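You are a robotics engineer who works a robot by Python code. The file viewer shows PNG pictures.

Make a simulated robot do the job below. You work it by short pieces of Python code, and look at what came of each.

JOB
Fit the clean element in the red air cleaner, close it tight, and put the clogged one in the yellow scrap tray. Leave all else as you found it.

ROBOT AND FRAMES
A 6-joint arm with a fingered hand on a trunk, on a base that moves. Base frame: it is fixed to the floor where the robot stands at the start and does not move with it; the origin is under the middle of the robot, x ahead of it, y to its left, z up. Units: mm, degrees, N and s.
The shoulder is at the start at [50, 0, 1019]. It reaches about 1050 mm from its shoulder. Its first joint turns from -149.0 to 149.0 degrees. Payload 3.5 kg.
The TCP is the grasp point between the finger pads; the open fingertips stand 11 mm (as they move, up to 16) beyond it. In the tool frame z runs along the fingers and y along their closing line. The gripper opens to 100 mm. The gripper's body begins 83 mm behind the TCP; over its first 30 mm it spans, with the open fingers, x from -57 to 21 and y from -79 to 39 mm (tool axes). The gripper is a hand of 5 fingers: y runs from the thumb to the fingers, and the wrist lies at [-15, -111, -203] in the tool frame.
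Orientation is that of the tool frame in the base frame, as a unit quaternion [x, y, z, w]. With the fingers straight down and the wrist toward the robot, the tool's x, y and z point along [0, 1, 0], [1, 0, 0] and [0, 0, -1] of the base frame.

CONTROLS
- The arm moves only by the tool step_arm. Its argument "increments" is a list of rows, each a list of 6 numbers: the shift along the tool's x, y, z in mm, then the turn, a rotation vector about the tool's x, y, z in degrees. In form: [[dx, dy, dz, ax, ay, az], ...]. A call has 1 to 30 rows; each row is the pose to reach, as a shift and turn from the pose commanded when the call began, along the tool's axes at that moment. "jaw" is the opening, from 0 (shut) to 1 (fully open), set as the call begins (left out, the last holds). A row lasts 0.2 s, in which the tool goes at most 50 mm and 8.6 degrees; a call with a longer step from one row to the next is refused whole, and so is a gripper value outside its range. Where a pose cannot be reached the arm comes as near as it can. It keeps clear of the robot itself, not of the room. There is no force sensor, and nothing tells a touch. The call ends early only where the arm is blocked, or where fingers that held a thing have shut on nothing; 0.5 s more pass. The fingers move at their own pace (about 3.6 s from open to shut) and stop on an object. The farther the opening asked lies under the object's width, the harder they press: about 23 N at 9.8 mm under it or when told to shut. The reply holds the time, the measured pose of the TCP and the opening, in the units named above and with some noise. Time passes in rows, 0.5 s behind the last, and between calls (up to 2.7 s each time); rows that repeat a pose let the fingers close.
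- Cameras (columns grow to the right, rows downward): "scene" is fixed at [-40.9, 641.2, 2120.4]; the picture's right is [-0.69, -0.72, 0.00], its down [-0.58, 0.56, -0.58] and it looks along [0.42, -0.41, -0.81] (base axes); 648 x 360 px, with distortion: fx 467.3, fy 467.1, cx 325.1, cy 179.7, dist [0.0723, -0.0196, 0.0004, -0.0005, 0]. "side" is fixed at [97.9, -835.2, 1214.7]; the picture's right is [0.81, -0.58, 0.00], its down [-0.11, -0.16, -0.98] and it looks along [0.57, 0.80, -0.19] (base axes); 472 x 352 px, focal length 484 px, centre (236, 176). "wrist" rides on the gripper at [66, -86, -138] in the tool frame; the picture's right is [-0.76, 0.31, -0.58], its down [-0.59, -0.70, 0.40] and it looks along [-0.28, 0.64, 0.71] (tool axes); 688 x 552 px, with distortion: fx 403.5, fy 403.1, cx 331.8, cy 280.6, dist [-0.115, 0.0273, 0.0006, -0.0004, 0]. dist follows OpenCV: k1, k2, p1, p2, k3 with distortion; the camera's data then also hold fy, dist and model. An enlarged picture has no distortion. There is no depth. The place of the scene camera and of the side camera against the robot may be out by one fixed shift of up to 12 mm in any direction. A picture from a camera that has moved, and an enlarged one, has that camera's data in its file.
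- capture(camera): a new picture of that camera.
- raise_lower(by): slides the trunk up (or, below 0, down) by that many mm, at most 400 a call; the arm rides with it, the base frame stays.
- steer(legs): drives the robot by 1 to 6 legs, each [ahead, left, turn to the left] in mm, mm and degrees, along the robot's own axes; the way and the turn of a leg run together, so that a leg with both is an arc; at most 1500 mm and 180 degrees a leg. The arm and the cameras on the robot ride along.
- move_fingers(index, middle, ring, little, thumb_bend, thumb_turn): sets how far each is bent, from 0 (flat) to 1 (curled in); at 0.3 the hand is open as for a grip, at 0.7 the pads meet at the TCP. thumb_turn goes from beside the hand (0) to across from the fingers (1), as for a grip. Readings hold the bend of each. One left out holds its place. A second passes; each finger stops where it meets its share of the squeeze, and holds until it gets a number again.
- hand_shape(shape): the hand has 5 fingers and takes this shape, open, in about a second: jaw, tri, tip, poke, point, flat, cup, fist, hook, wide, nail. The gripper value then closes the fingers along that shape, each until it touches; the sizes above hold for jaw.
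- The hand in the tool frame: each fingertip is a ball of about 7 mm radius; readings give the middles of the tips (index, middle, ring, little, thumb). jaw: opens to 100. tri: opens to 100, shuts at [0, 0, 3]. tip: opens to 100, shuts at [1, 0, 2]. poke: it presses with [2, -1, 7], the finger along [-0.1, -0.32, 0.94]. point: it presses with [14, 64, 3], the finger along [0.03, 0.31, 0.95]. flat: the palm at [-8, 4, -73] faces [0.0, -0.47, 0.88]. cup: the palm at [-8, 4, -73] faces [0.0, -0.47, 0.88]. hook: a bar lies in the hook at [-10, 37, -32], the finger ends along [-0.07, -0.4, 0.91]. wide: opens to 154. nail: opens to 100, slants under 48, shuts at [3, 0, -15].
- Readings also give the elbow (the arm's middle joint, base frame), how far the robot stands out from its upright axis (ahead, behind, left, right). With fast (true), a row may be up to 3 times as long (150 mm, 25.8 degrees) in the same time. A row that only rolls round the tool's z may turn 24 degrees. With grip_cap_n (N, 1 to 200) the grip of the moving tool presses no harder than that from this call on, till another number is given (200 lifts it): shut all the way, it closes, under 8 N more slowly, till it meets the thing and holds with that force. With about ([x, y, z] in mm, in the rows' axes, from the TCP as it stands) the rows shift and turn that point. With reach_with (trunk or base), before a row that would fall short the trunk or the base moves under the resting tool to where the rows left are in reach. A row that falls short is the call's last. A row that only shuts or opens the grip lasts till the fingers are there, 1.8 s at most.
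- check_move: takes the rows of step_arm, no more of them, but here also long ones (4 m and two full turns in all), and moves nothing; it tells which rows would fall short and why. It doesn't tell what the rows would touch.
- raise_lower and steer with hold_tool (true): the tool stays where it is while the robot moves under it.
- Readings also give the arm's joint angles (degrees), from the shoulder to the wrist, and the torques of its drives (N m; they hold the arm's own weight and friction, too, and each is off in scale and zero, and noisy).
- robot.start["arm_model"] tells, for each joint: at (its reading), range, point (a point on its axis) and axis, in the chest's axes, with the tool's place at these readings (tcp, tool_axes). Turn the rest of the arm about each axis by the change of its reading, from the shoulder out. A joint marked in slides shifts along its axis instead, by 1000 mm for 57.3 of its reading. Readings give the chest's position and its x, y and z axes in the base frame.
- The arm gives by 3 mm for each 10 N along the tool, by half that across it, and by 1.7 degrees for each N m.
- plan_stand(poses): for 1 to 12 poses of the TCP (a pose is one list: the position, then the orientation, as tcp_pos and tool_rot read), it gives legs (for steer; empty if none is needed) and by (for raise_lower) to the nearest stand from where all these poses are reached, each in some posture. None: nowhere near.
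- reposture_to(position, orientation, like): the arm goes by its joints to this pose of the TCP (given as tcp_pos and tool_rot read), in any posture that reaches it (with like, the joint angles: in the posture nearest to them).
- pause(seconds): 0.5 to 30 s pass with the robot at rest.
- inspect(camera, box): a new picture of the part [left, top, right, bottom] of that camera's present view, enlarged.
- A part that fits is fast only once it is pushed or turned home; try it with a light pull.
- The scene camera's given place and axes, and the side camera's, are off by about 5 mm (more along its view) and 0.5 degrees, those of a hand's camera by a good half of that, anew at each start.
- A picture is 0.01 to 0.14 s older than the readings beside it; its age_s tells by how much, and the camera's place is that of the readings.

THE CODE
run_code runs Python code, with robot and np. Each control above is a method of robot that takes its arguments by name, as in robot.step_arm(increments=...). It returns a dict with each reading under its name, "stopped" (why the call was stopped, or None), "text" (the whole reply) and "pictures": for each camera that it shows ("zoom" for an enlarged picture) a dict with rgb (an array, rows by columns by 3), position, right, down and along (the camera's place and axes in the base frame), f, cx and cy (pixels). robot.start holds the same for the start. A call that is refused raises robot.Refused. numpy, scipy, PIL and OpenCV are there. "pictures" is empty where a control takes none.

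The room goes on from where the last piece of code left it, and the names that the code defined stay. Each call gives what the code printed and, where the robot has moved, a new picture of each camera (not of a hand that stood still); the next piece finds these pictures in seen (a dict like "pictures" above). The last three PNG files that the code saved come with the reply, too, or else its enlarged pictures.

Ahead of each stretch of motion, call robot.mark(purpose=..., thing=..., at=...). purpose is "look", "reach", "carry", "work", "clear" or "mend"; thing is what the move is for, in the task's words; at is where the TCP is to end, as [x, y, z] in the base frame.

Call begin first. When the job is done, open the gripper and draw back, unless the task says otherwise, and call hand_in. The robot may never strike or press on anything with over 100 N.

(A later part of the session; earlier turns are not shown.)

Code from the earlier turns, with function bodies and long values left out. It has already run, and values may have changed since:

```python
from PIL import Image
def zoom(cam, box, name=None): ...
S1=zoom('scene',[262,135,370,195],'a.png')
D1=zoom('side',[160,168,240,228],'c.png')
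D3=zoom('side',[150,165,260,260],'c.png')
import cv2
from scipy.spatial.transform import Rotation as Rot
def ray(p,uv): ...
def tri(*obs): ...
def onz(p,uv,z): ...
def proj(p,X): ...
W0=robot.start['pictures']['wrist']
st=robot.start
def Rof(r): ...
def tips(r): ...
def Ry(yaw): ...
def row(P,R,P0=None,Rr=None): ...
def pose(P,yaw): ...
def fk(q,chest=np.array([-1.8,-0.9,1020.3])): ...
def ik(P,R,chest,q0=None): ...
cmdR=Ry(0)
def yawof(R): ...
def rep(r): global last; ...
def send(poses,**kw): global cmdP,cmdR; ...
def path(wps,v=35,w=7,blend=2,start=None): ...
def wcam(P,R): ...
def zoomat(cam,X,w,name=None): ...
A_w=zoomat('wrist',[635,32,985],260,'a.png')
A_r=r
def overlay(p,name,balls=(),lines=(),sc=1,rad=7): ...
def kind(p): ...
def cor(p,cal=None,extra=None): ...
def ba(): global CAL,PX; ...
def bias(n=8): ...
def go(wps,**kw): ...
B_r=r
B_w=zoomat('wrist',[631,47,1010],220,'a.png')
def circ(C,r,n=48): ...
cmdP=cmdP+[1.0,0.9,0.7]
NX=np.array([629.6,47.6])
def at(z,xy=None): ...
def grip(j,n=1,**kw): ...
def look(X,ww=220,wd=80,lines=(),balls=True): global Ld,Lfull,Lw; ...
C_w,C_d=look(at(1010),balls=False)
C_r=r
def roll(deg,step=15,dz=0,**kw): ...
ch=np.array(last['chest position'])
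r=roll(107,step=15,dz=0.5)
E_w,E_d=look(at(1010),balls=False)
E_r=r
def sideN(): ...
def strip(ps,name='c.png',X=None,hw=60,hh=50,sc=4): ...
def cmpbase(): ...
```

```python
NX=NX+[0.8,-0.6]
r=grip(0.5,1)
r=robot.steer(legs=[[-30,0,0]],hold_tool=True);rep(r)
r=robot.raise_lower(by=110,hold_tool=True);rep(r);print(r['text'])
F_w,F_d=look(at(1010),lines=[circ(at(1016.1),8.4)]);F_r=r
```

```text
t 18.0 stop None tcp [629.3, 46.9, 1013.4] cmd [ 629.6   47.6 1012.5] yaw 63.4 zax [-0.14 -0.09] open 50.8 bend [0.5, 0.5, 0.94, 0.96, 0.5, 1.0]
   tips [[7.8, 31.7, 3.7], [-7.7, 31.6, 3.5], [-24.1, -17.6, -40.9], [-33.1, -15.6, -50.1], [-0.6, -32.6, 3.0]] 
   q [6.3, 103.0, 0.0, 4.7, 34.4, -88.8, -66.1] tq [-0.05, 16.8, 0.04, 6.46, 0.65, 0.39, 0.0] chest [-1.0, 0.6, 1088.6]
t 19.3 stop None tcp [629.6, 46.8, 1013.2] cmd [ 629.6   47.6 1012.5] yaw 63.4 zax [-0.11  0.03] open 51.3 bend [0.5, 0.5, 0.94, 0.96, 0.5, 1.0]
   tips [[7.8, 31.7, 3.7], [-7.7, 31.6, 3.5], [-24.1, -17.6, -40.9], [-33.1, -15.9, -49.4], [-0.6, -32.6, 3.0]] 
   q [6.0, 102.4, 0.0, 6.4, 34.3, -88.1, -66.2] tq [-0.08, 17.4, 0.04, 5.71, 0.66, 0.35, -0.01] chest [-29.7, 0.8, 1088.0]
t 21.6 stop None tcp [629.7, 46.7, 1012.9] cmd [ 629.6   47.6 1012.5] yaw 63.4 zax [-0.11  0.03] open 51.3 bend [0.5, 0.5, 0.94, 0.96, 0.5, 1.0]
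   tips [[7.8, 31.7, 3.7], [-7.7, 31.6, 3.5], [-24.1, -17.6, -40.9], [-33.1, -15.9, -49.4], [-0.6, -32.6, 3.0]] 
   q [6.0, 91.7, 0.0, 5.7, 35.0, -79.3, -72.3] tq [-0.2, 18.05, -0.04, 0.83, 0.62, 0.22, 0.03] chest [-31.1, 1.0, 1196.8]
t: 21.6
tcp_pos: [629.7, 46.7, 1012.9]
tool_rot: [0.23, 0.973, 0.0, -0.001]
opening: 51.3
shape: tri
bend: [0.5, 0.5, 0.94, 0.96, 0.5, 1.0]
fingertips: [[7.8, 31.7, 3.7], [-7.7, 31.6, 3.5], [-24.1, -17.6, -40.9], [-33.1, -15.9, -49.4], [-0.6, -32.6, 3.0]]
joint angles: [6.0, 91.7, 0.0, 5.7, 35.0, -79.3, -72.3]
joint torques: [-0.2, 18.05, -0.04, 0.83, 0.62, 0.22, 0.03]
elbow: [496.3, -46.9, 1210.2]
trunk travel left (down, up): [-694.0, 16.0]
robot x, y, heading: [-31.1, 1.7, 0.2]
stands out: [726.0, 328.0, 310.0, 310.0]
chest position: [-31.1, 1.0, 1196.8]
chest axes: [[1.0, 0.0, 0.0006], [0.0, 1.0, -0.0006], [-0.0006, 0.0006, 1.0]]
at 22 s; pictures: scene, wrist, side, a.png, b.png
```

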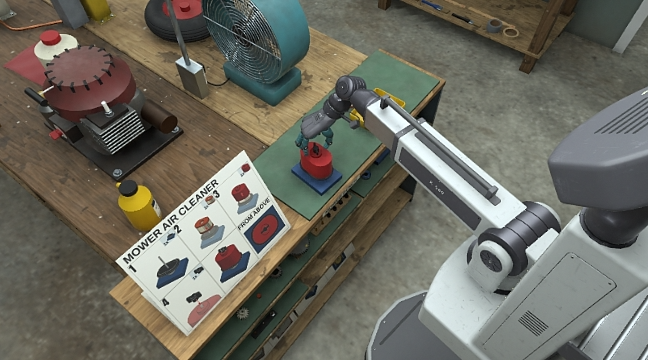

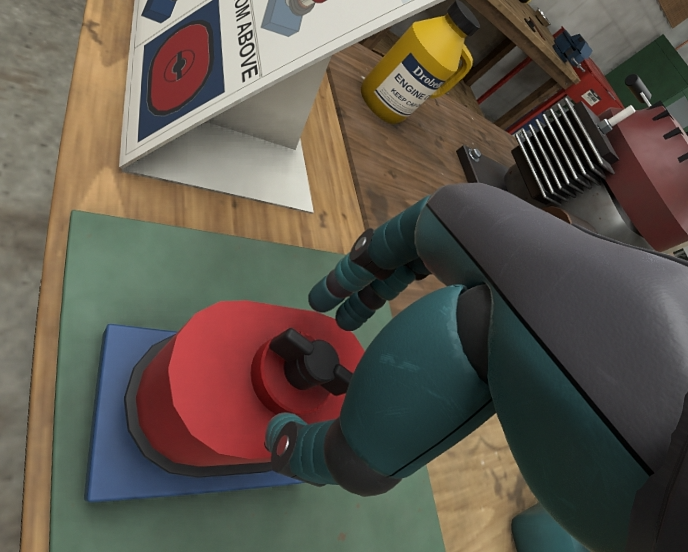

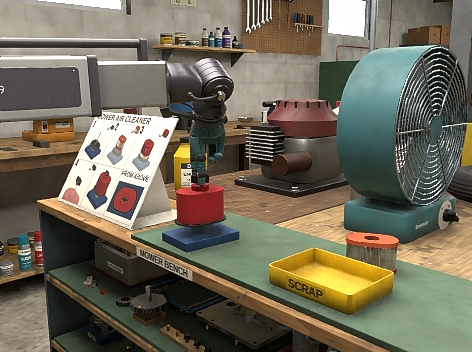

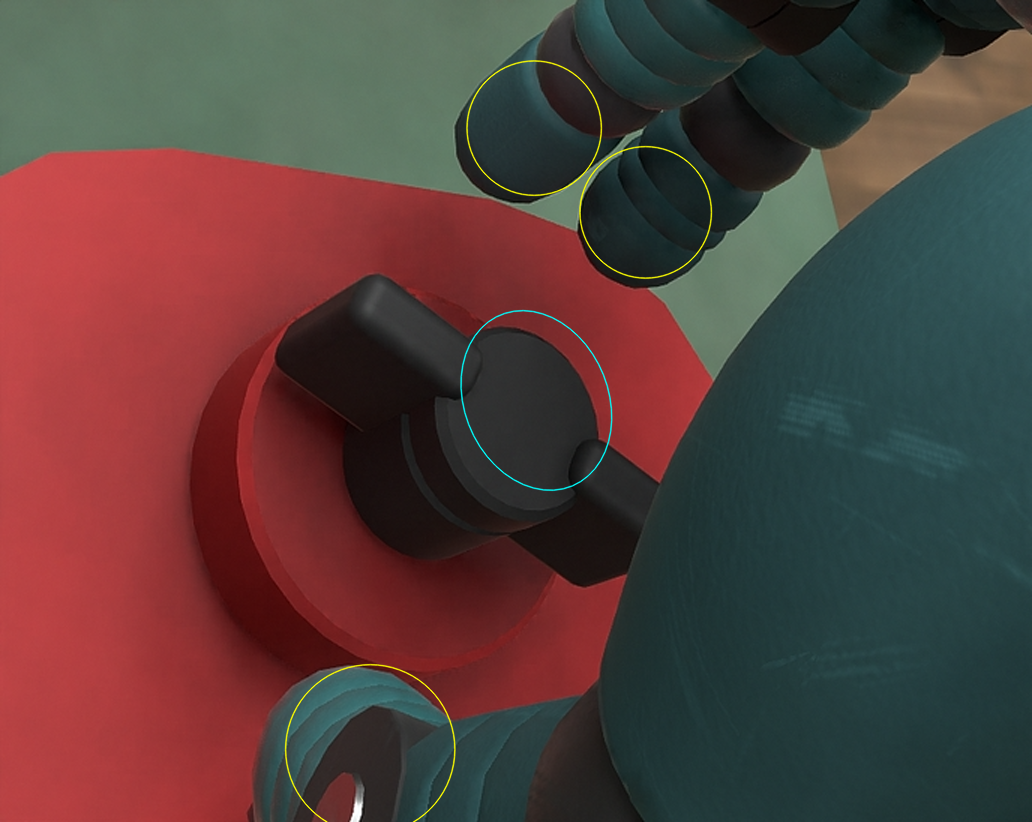

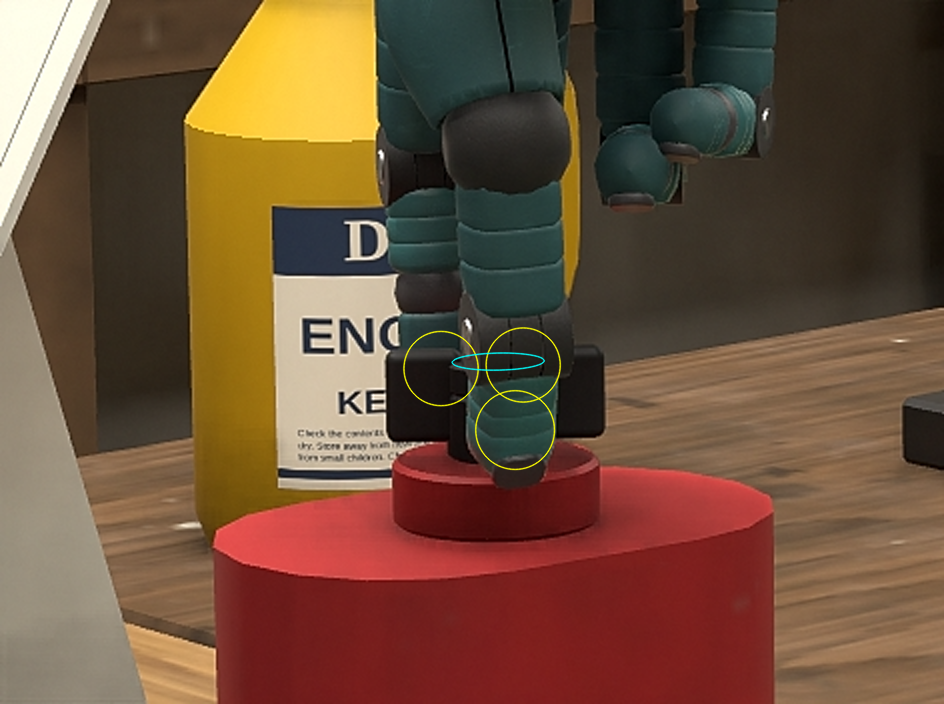

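```python
def intool(X,r): return Rof(r).T@(np.array(X)-np.array(r['tcp_pos']))
for z in (1016.1,1015,1017):
    a=onz(cor(F_w),(523/1.5,417/1.5),z);b=onz(cor(C_w),(542/1.5,380/1.5),z-.45);c=onz(cor(E_w),(535/1.5,411/1.5),z)
    print(z,a,intool(a,F_r),'|',b,intool(b,C_r),'|',c,intool(c,E_r))
a=onz(cor(F_w),(377/1.5,295/1.5),1017.5);b=onz(cor(F_w),(640/1.5,505/1.5),1017.5);print(np.degrees(np.arctan2(*(a-b)[[1,0]]))-90)
print(robot.check_move(increments=[row(at(1012.5),Ry(y)) for y in list(range(60,-126,-10))+[-125]])['text'])
print(robot.check_move(increments=[row(at(1012.5),Ry(y)) for y in range(65,101,5)])['text'])
```

```text
1016.1 [ 628.64   45.02 1016.1 ] [ 0.21 -1.98 -3.2 ] | [ 629.92   45.34 1015.65] [ 0.54  2.18 -3.25] | [ 629.28   46.44 1016.1 ] [-1.17 -1.27 -3.8 ]
1015 [ 629.41   45.4  1015.  ] [-0.32 -1.3  -2.1 ] | [ 629.41   44.62 1014.55] [-0.    2.88 -2.15] | [ 630.07   46.81 1015.  ] [-1.71 -0.6  -2.7 ]
1017 [ 628.     44.72 1017.  ] [ 0.64 -2.54 -4.1 ] | [ 630.34   45.93 1016.55] [ 0.98  1.61 -4.15] | [ 628.64   46.15 1017.  ] [-0.73 -1.83 -4.7 ]
59.427968574775974
would fall short: row 19, 20 (row 19: joint 5 at its end (1 is at the shoulder); short by 2.0 mm and 108.0 degrees; no clear posture reaches the last pose from here; it does with the base 71.0 mm ahead and 71.0 to the left; it does with the tool turned by [12.0, -9.0, 0.0] degrees about the base axes; with reach_with the robot looks for a place from which the rows are in reach)
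fingertips at the last pose, as now bent (base frame): [[619.0, 16.0, 1009.0], [606.0, 25.0, 1009.0], [621.0, 74.0, 1054.0], [614.0, 79.0, 1062.0], [650.0, 73.0, 1010.0]]
every row is in reach
fingertips at the last pose, as now bent (base frame): [[618.0, 77.0, 1009.0], [634.0, 79.0, 1009.0], [658.0, 34.0, 1054.0], [666.0, 36.0, 1062.0], [636.0, 14.0, 1010.0]]
at 22 s; pictures: scene, wrist, side
```

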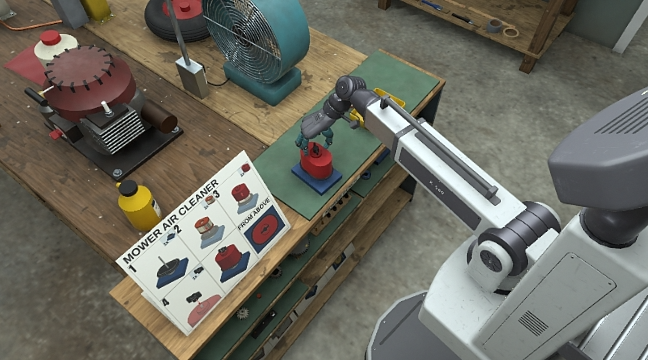

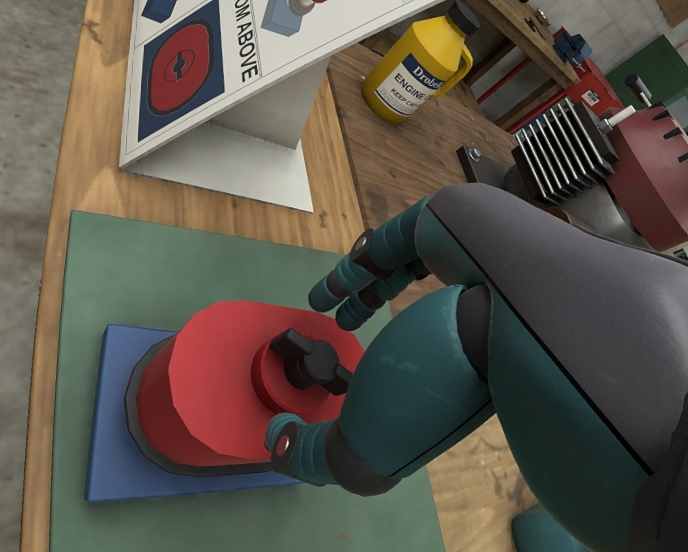

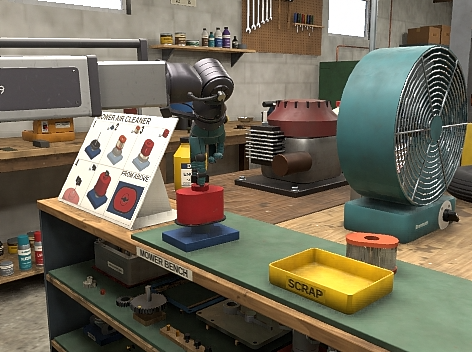

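```python
NX=np.array([629.5,45.8])
def roll(deg,step=13,to=None,**kw):
    n=int(np.ceil(abs(deg)/step))+1;y0=yawof(cmdR)
    wts=np.ones(n);wts[0]=wts[-1]=.5;s=np.cumsum(wts)/wts.sum()
    d=np.zeros(3) if to is None else np.array(to)-cmdP;dt=cmdR.T@d
    rows=[[float(dt[0]*k),float(dt[1]*k),float(dt[2]*k),0,0,-deg*float(k)] for k in s]
    t=robot.check_move(increments=rows)['text']
    if not t.startswith('every'): raise RuntimeError(t)
    r=robot.step_arm(increments=rows,**kw)
    g=globals()
    if r['stopped']:
        print('STOPPED',r['text']);g['cmdP']=np.array(r['tcp_pos']);g['cmdR']=Rof(r);rep(r);raise RuntimeError('stopped')
    g['cmdP'],g['cmdR']=cmdP+d,Ry(y0+deg)
    rep(r);return r
robot.mark(purpose='work',thing='wing nut of the air cleaner',at=at(1012.3).tolist())
r=roll(-179,step=20,to=at(1012.2))
G_w=zoomat('wrist',at(1010),220);G_r=r
overlay(cor(G_w),'c.png',tips(r)[[0,1,4]],[circ(at(1016.1),8.4)],sc=1.5)
r=grip(0,2)
r=roll(205,step=14,to=at(1013.0))
H_w,H_d=look(at(1010),balls=False);H_r=r
strip([D1,H_d],'b.png')
```

```text
t 23.9 stop None tcp [631.5, 46.2, 1010.7] cmd [ 629.5   45.8 1012.2] yaw -115.3 zax [ 0.09 -0.14] open 51.4 bend [0.5, 0.5, 0.94, 0.96, 0.5, 1.0]
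   tips [[7.8, 31.7, 3.7], [-7.7, 31.6, 3.5], [-24.1, -17.6, -40.9], [-33.1, -15.9, -49.4], [-0.6, -32.6, 3.0]] 
   q [-13.3, 91.4, 0.0, 10.5, -30.9, -113.3, 121.7] tq [0.39, 18.82, 0.01, 0.35, -0.66, -0.33, -0.02] chest [-30.8, 1.4, 1196.8]
t 26.4 stop None tcp [631.5, 45.8, 1010.5] cmd [ 629.5   45.8 1012.2] yaw -115.1 zax [-0.27 -0.17] open 10.5 bend [0.68, 0.67, 0.98, 1.0, 0.65, 1.0]
   tips [[9.5, 9.8, 2.8], [-8.6, 9.4, 3.2], [-22.3, -19.2, -47.5], [-31.3, -18.1, -57.5], [0.5, -13.9, 1.3]] 
   q [-13.2, 91.4, 0.0, 10.5, -30.8, -113.4, 121.5] tq [-0.28, 19.97, -0.15, 0.53, -0.68, -0.45, -0.04] chest [-30.8, 1.3, 1196.8]
t 30.1 stop None tcp [631.6, 46.3, 1011.0] cmd [ 629.5   45.8 1013. ] yaw 89.5 zax [0.34 0.11] open 6.3 bend [0.68, 0.69, 1.0, 1.0, 0.65, 1.0]
   tips [[7.6, 10.1, 2.1], [-8.5, 9.4, 4.1], [-23.1, -18.3, -54.7], [-31.8, -17.0, -62.9], [1.2, -13.4, 2.0]] 
   q [6.1, 91.5, 0.0, 8.5, 37.1, -94.4, -93.8] tq [1.48, 22.72, -0.01, 4.46, 0.55, 0.67, -0.16] chest [-31.0, 1.3, 1196.8]
at 30 s; pictures: scene, wrist, side, c.png, a.png, b.png
```

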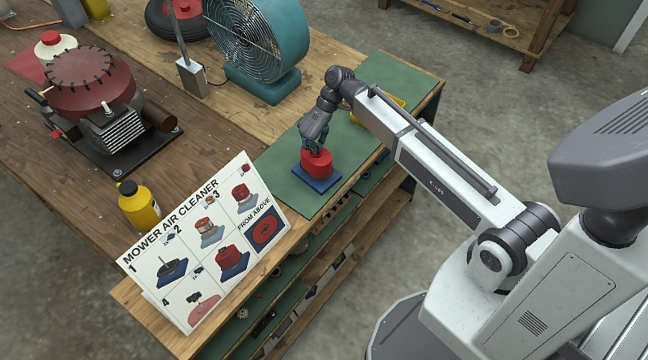

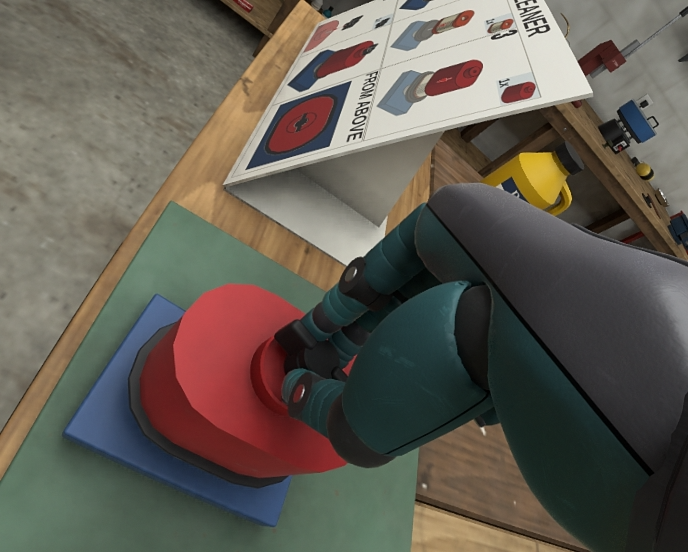

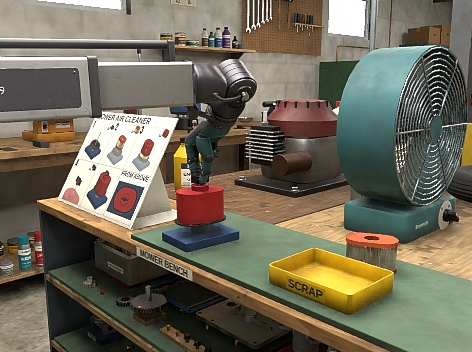

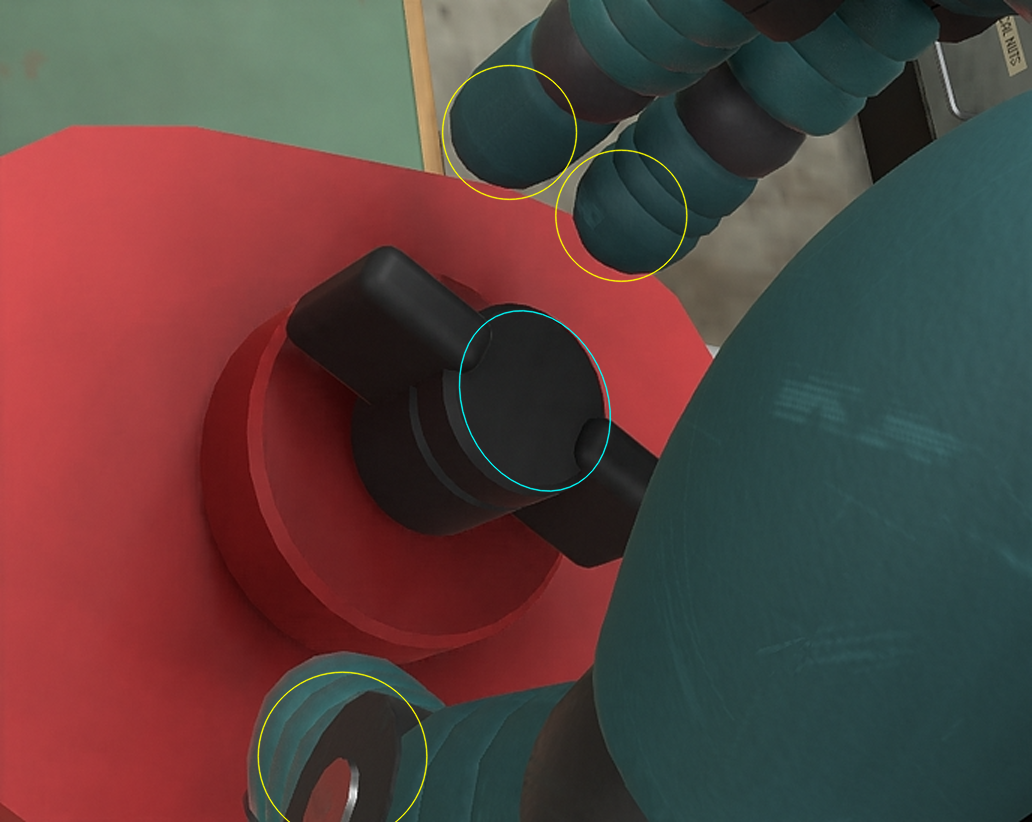

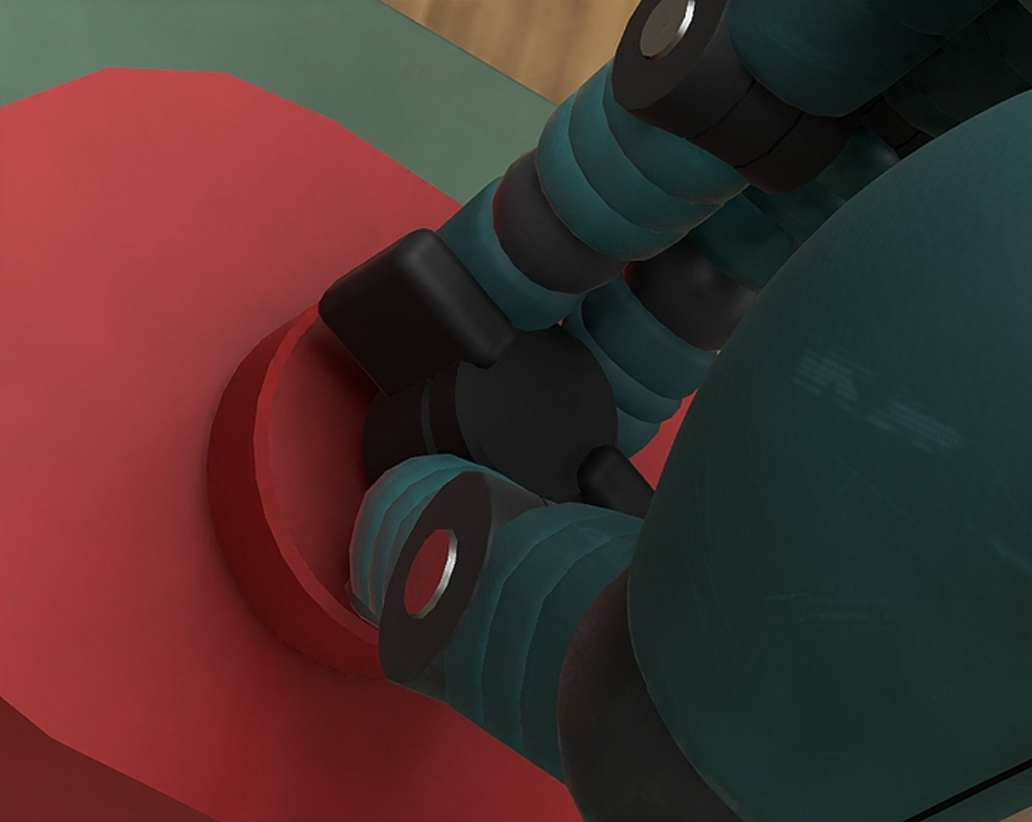

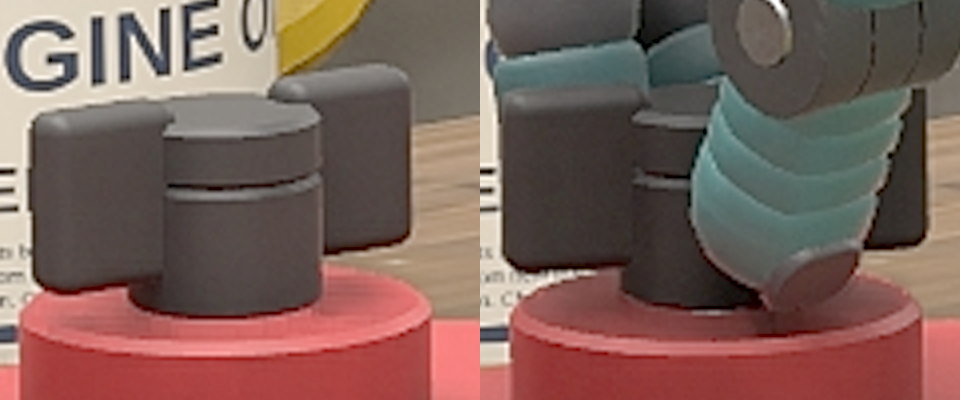

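```python
prs=[(st,W0),(A_r,A_w),(B_r,B_w),(C_r,C_w),(E_r,E_w),(F_r,F_w),(G_r,G_w),(H_r,H_w)]
def CA(p): return Rot.from_matrix(np.stack([p['right'],p['down'],p['along']],1)).as_matrix()
cps=np.array([intool(p['position'],r) for r,p in prs]);print(cps,cps.mean(0))
crs=Rot.from_matrix([Rof(r).T@CA(p) for r,p in prs]);camR_t=crs.mean().as_matrix();print((crs.mean().inv()*crs).as_rotvec(degrees=True))
camP_t=cps.mean(0)
def camtcp(p):
    R=CA(p)@camR_t.T;return p['position']-R@camP_t,R
for r,p in prs:
    P,R=camtcp(p);print(P,np.array(r['tcp_pos']),fk(r['joint angles'],np.array(r['chest position']))[0],round(yawof(R),2),R[:2,2]*57.3)
for p,uv,z in [(C_w,(542,380),1015.7),(F_w,(523,417),1016.1),(G_w,(530,394),1016.1),(H_w,(541,413),1016.6)]:
    X=onz(cor(p),np.array(uv)/1.5,z);P,R=camtcp(p);print(X,R.T@(X-P))
a=onz(cor(H_w),(420/1.5,250/1.5),1018);b=onz(cor(H_w),(635/1.5,498/1.5),1018);print('wing yaw',np.degrees(np.arctan2(*(a-b)[[1,0]]))-90)
cmpbase()
```

```text
[[  66.82  -86.31 -139.43]
 [  66.26  -86.73 -138.8 ]
 [  65.12  -86.89 -138.07]
 [  67.29  -85.21 -137.5 ]
 [  67.19  -87.3  -140.26]
 [  65.55  -87.22 -137.33]
 [  65.26  -85.44 -139.57]
 [  66.27  -86.76 -139.18]] [  66.22  -86.48 -138.77]
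[[-0.12  0.08  0.07]
 [-0.09 -0.01  0.14]
 [ 0.09  0.06  0.  ]
 [ 0.17  0.01 -0.06]
 [-0.01 -0.08 -0.09]
 [-0.03  0.02 -0.12]
 [-0.05  0.02  0.02]
 [ 0.03 -0.09  0.03]]
[ 524.75 -524.34 1166.28] [ 524.8 -524.6 1165.6] [ 526.97 -524.26 1168.35] -0.07 [0.06 0.04]
[ 636.86   31.89 1105.71] [ 636.9   31.4 1105.8] [ 638.51   31.47 1104.68] -86.94 [0.07 0.03]
[ 631.1    48.3  1042.47] [ 632.2   48.2 1043. ] [ 632.92   47.51 1041.87] -87.8 [ 0.1 -0.1]
[ 630.67   45.83 1011.3 ] [ 629.3   47.5 1012.4] [ 630.87   47.16 1011.23] -87.69 [ 0.02 -0.12]
[ 627.41   47.78 1013.67] [ 628.8   48.1 1012.3] [ 627.85   49.19 1010.98] 63.49 [-0.06 -0.19]
[ 630.07   45.65 1011.51] [ 629.7   46.7 1012.9] [ 631.67   47.12 1010.64] 63.46 [-0.05 -0.05]
[ 630.13   45.82 1011.5 ] [ 631.5   46.2 1010.7] [ 631.24   46.9  1009.96] -115.34 [ 0.08 -0.11]
[ 631.27   46.01 1011.26] [ 631.6   46.3 1011. ] [ 631.22   46.85 1010.18] 89.57 [0.25 0.09]
[ 629.94   45.37 1015.7 ] [-0.75  0.44 -4.4 ]
[ 628.64   45.02 1016.1 ] [ 1.   -1.21 -4.59]
[ 630.16   45.46 1016.1 ] [ 0.19  0.31 -4.6 ]
[ 629.83   44.24 1016.6 ] [ 1.41 -1.76 -5.34]
wing yaw 73.57797899997675
side (76, 262) (array([2., 0.]), 1.0)
side (164, 305) (array([2.25, 0.  ]), 0.99)
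side (361, 258) (array([ 2.  , -0.25]), 1.0)
scene (177, 210) [-0.5  -1.25] 1.0 [ 0.83 -0.37  0.  ]
scene (480, 248) [-0.5  -1.75] 1.0 [ 1.02 -0.64  0.  ]
at 30 s; pictures: a.png, b.png
```

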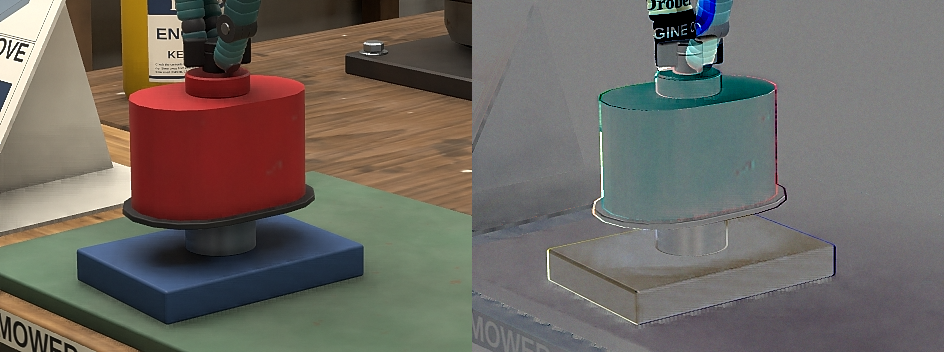

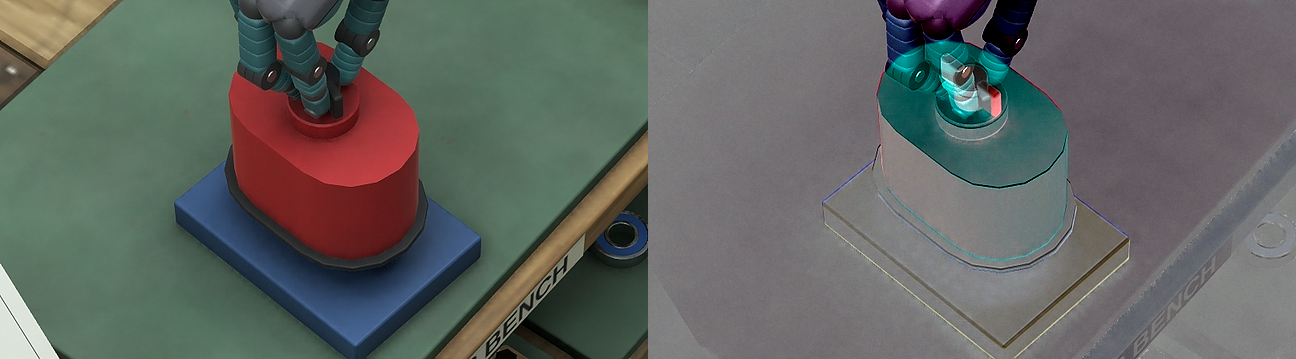

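```python
cmdP=cmdP+[1.2,0.3,-1.3];NX=np.array([629.9,45.3])
r=grip(0.5,1)
r=roll(-196,step=22,to=at(1012.3))
r=grip(0,1)
r=roll(201,step=16,to=at(1014.3))
I_w,I_d=look(at(1010),balls=False);I_r=r
strip([H_d,I_d],'b.png')
```

```text
t 31.9 stop None tcp [629.3, 44.9, 1012.3] cmd [ 630.7   46.1 1011.7] yaw 89.4 zax [-0.   -0.23] open 50.8 bend [0.5, 0.5, 0.94, 0.96, 0.49, 1.0]
   tips [[8.4, 32.4, 4.0], [-7.3, 32.0, 3.2], [-22.7, -16.1, -41.4], [-33.9, -15.8, -48.0], [-0.1, -33.5, 3.8]] 
   q [6.0, 91.7, 0.0, 8.5, 36.8, -94.7, -93.4] tq [-0.04, 18.71, -0.02, 0.95, 0.67, -0.01, -0.01] chest [-31.0, 1.0, 1196.8]
t 34.3 stop None tcp [630.4, 44.4, 1014.9] cmd [ 629.9   45.3 1012.3] yaw -106.8 zax [-0.02 -0.11] open 50.9 bend [0.5, 0.5, 0.94, 0.96, 0.49, 1.0]
   tips [[8.4, 32.4, 4.0], [-7.3, 32.0, 3.2], [-22.6, -15.9, -41.4], [-33.7, -15.4, -48.9], [-0.1, -33.5, 3.8]] 
   q [-13.8, 91.7, 0.0, 9.6, -33.4, -109.2, 114.2] tq [-0.06, 18.25, -0.01, 0.66, -0.68, -0.26, -0.06] chest [-31.0, 1.5, 1196.8]
t 37.4 stop None tcp [629.6, 44.7, 1014.2] cmd [ 629.9   45.3 1012.3] yaw -106.4 zax [-0.15 -0.21] open 9.6 bend [0.68, 0.69, 0.97, 0.99, 0.64, 1.0]
   tips [[9.1, 9.4, 3.2], [-8.8, 10.3, 2.7], [-22.9, -17.5, -45.1], [-31.3, -17.3, -54.6], [-0.5, -15.2, 1.4]] 
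   q [-13.8, 91.6, 0.0, 9.6, -33.4, -109.3, 114.0] tq [0.0, 19.39, 0.1, 0.35, -0.81, -0.39, -0.03] chest [-30.9, 1.5, 1196.8]
Traceback (most recent call last):
  File "code25", line 6, in <module>
    r=roll(201,step=16,to=at(1014.3))
  File "code23", line 9, in roll
    if not t.startswith('every'): raise RuntimeError(t)
                                  ^^^^^^^^^^^^^^^^^^^^^
RuntimeError: would fall short: row 14 (row 14: the arm would meet the robot's body; short by 0.0 mm and 9.0 degrees; no clear posture reaches the last pose from here; it does with the base 71.0 mm ahead and 71.0 to the left; it does with the tool turned by [11.0, -10.0, 0.0] degrees about the base axes; with reach_with the robot looks for a place from which the rows are in reach)
fingertips at the last pose, as now bent (base frame): [[620.0, 53.0, 1013.0], [637.0, 55.0, 1013.0], [654.0, 28.0, 1062.0], [663.0, 30.0, 1071.0], [630.0, 29.0, 1014.0]]
at 37 s; pictures: scene, wrist, side
```

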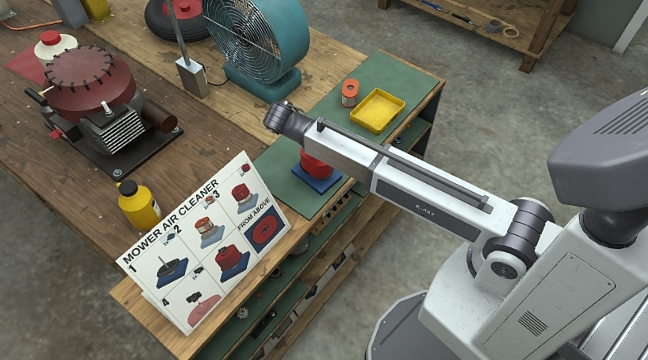

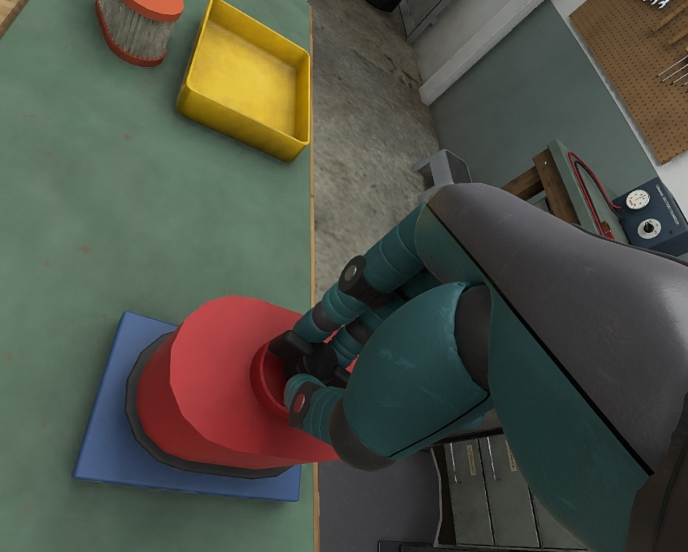

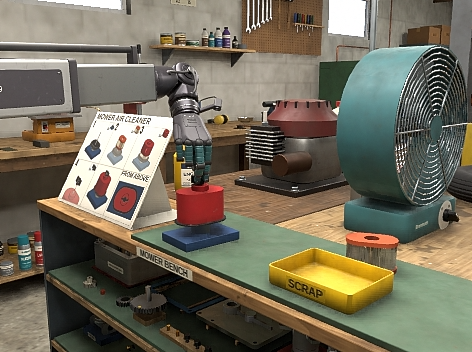

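```python
r=roll(194,step=16,to=at(1013.8))
I_w,I_d=look(at(1010),balls=False);I_r=r
strip([H_d,I_d],'b.png')
```

```text
t 40.8 stop None tcp [629.4, 44.7, 1014.7] cmd [ 629.9   45.3 1013.8] yaw 86.4 zax [0.   0.11] open 5.4 bend [0.68, 0.7, 1.0, 1.0, 0.65, 1.0]
   tips [[9.1, 9.4, 3.2], [-9.8, 7.6, 3.4], [-22.8, -20.0, -54.5], [-31.9, -17.7, -63.1], [-1.8, -12.8, 1.3]] 
   q [6.2, 91.8, 0.0, 8.2, 37.0, -93.1, -91.1] tq [1.14, 19.69, 0.04, 1.15, 0.34, -0.07, 0.0] chest [-30.7, 1.2, 1196.8]
at 41 s; pictures: scene, wrist, side, a.png, b.png
```

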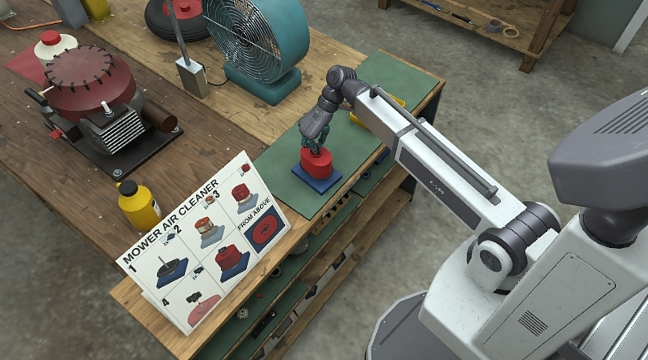

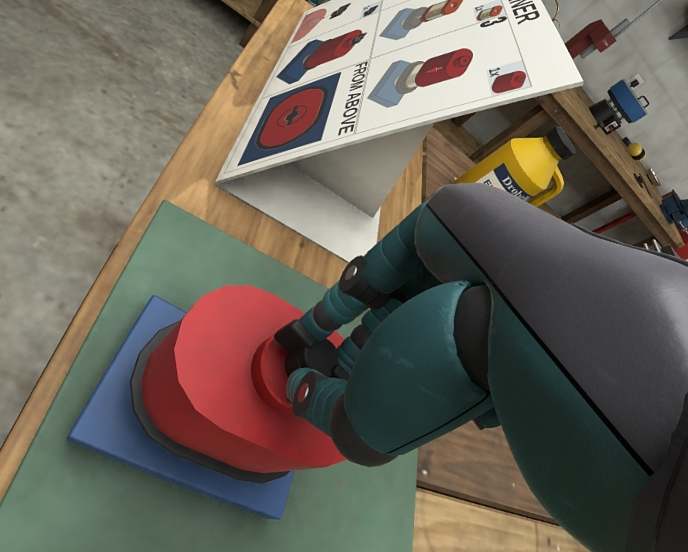

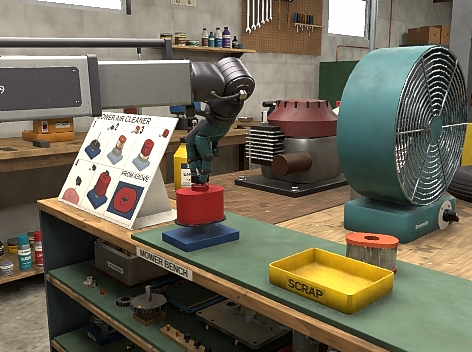

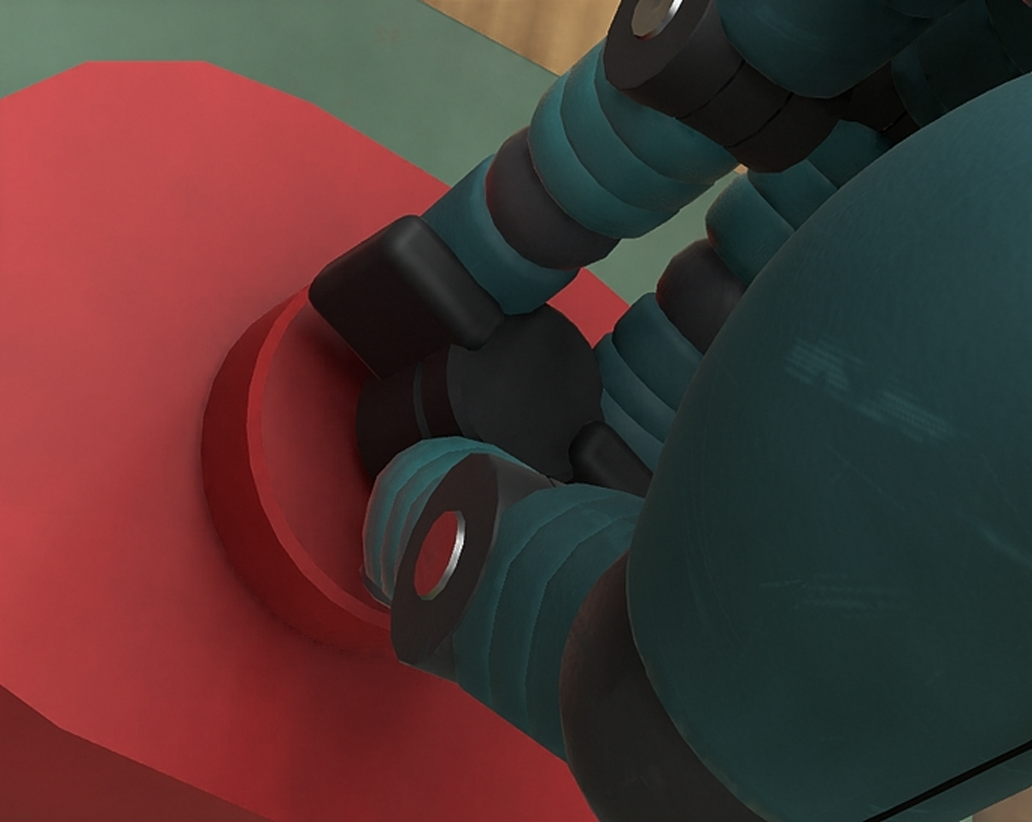

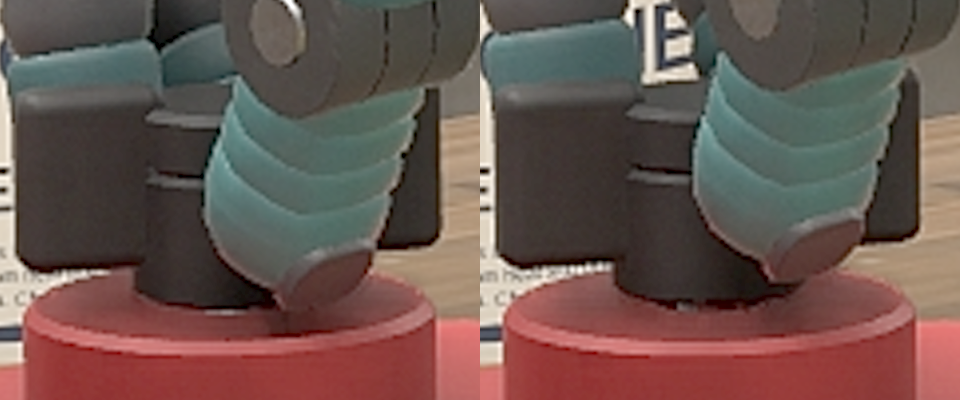

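```python
def unscrew(z0,back=-194,fw=194,dz=1.6):
    global prev_d
    r=grip(0.5,1)
    r=roll(back,step=22,to=at(z0))
    r=grip(0,1)
    r=roll(fw,step=16,to=at(z0+dz))
    w,d=look(at(1010),balls=False)
    strip([prev_d,d],'b.png');prev_d=d;return w,d
prev_d=I_d
J_w,J_d=unscrew(1012.5)
```

```text
t 42.6 stop None tcp [629.7, 43.7, 1015.7] cmd [ 629.9   45.3 1013.8] yaw 86.4 zax [-0.23 -0.11] open 50.3 bend [0.5, 0.5, 0.94, 0.97, 0.5, 1.0]
   tips [[9.4, 32.3, 4.1], [-9.4, 32.3, 4.0], [-23.1, -17.2, -42.1], [-32.7, -16.1, -51.2], [0.6, -33.5, 3.2]] 
   q [6.3, 91.8, 0.0, 8.2, 37.0, -93.3, -91.0] tq [-0.1, 18.57, -0.11, 1.25, 0.66, 0.04, 0.0] chest [-31.0, 1.0, 1196.8]
t 45.1 stop None tcp [628.8, 43.8, 1013.9] cmd [ 629.9   45.3 1012.5] yaw -107.6 zax [-0.02 -0.11] open 50.4 bend [0.5, 0.5, 0.93, 0.96, 0.5, 1.0]
   tips [[9.4, 32.3, 4.1], [-9.4, 32.3, 4.0], [-23.8, -15.4, -40.4], [-33.0, -16.4, -48.9], [0.6, -33.5, 3.2]] 
   q [-13.7, 91.6, 0.0, 9.6, -33.1, -109.6, 115.0] tq [0.18, 18.69, 0.05, 1.07, -0.72, -0.26, -0.03] chest [-31.0, 1.5, 1196.8]
t 47.8 stop None tcp [630.3, 45.3, 1013.0] cmd [ 629.9   45.3 1012.5] yaw -107.5 zax [-0.11  0.02] open 7.2 bend [0.69, 0.69, 0.97, 1.0, 0.65, 1.0]
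   tips [[8.4, 8.9, 2.4], [-10.3, 7.9, 2.9], [-23.0, -17.1, -47.3], [-31.2, -17.1, -55.6], [1.4, -14.0, 2.7]] 
   q [-13.7, 91.5, 0.0, 9.7, -33.1, -109.6, 114.8] tq [-0.01, 19.61, 0.02, -3.36, -0.68, -1.25, -0.16] chest [-30.7, 1.5, 1196.8]
t 51.1 stop None tcp [630.6, 43.7, 1014.4] cmd [ 629.9   45.3 1014.1] yaw 85.8 zax [ 0.34 -0.01] open 2.7 bend [0.69, 0.67, 1.0, 1.0, 0.65, 1.0]
   tips [[11.1, 7.7, 3.2], [-7.4, 9.8, 3.6], [-22.5, -18.7, -55.0], [-31.8, -17.2, -63.4], [0.5, -12.9, 2.5]] 
   q [6.3, 91.7, 0.0, 8.0, 37.1, -92.3, -90.8] tq [1.25, 21.08, 0.15, -2.49, 0.74, -1.07, 0.22] chest [-30.0, 0.4, 1198.3]
at 51 s; pictures: scene, wrist, side, a.png, b.png
```

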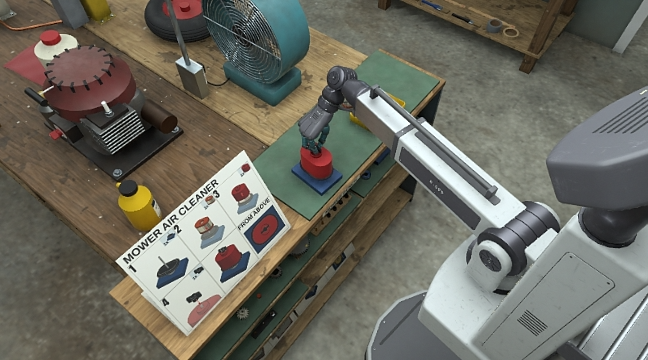

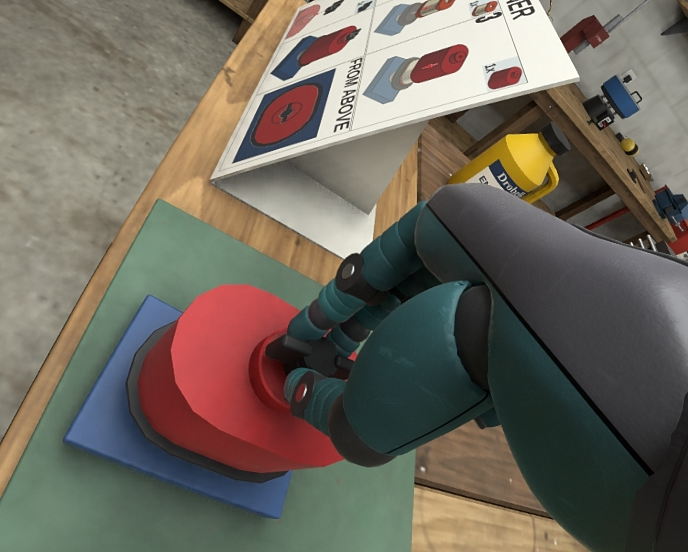

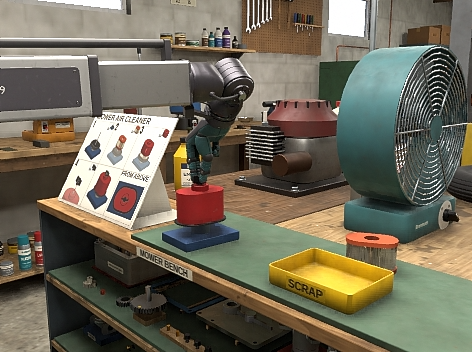

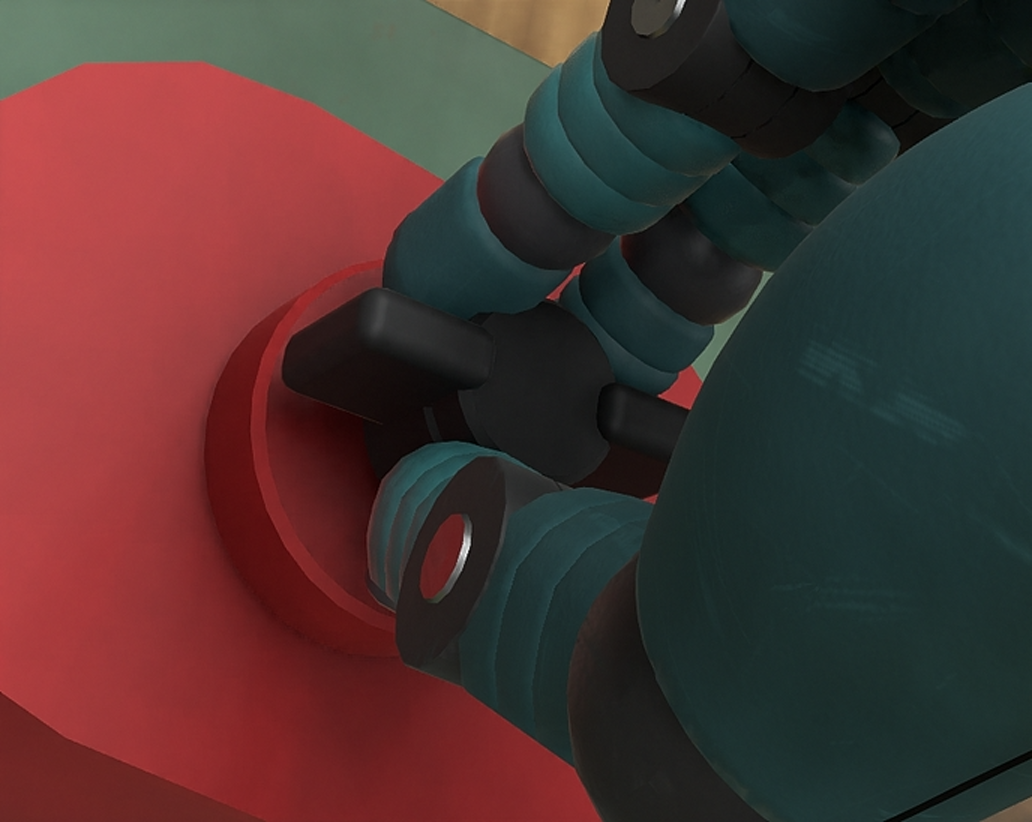

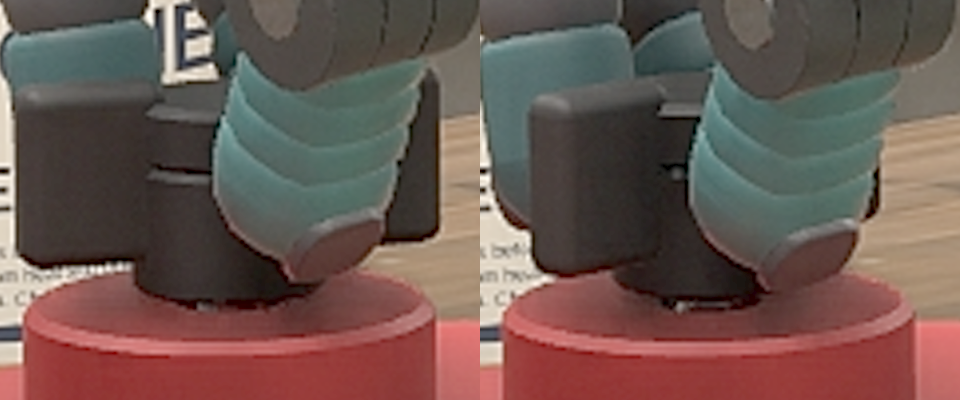

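```python
r=send([(at(1016.1),cmdR)])
w,d=look(at(1010),balls=False)
strip([prev_d,d],'b.png');prev_d=d
a=onz(cor(w),(378/1.5,315/1.5),1019);b=onz(cor(w),(680/1.5,432/1.5),1019);print('wing yaw',np.degrees(np.arctan2(*(a-b)[[1,0]]))-90)
```

```text
t 51.4 stop None tcp [630.6, 43.7, 1014.3] cmd [ 629.9   45.3 1016.1] yaw 85.6 zax [ 0.34 -0.01] open 2.7 bend [0.69, 0.67, 1.0, 1.0, 0.65, 1.0]
   tips [[11.1, 7.7, 3.2], [-7.4, 9.8, 3.6], [-22.5, -18.7, -55.0], [-31.8, -17.2, -63.4], [0.5, -12.9, 2.5]] 
   q [6.3, 91.7, 0.0, 8.0, 37.2, -92.4, -90.8] tq [1.31, 21.33, -0.04, -2.38, 0.71, -1.04, 0.18] chest [-30.0, 0.3, 1198.3]
wing yaw -259.84783001502035
at 51 s; pictures: scene, wrist, side, a.png, b.png
```

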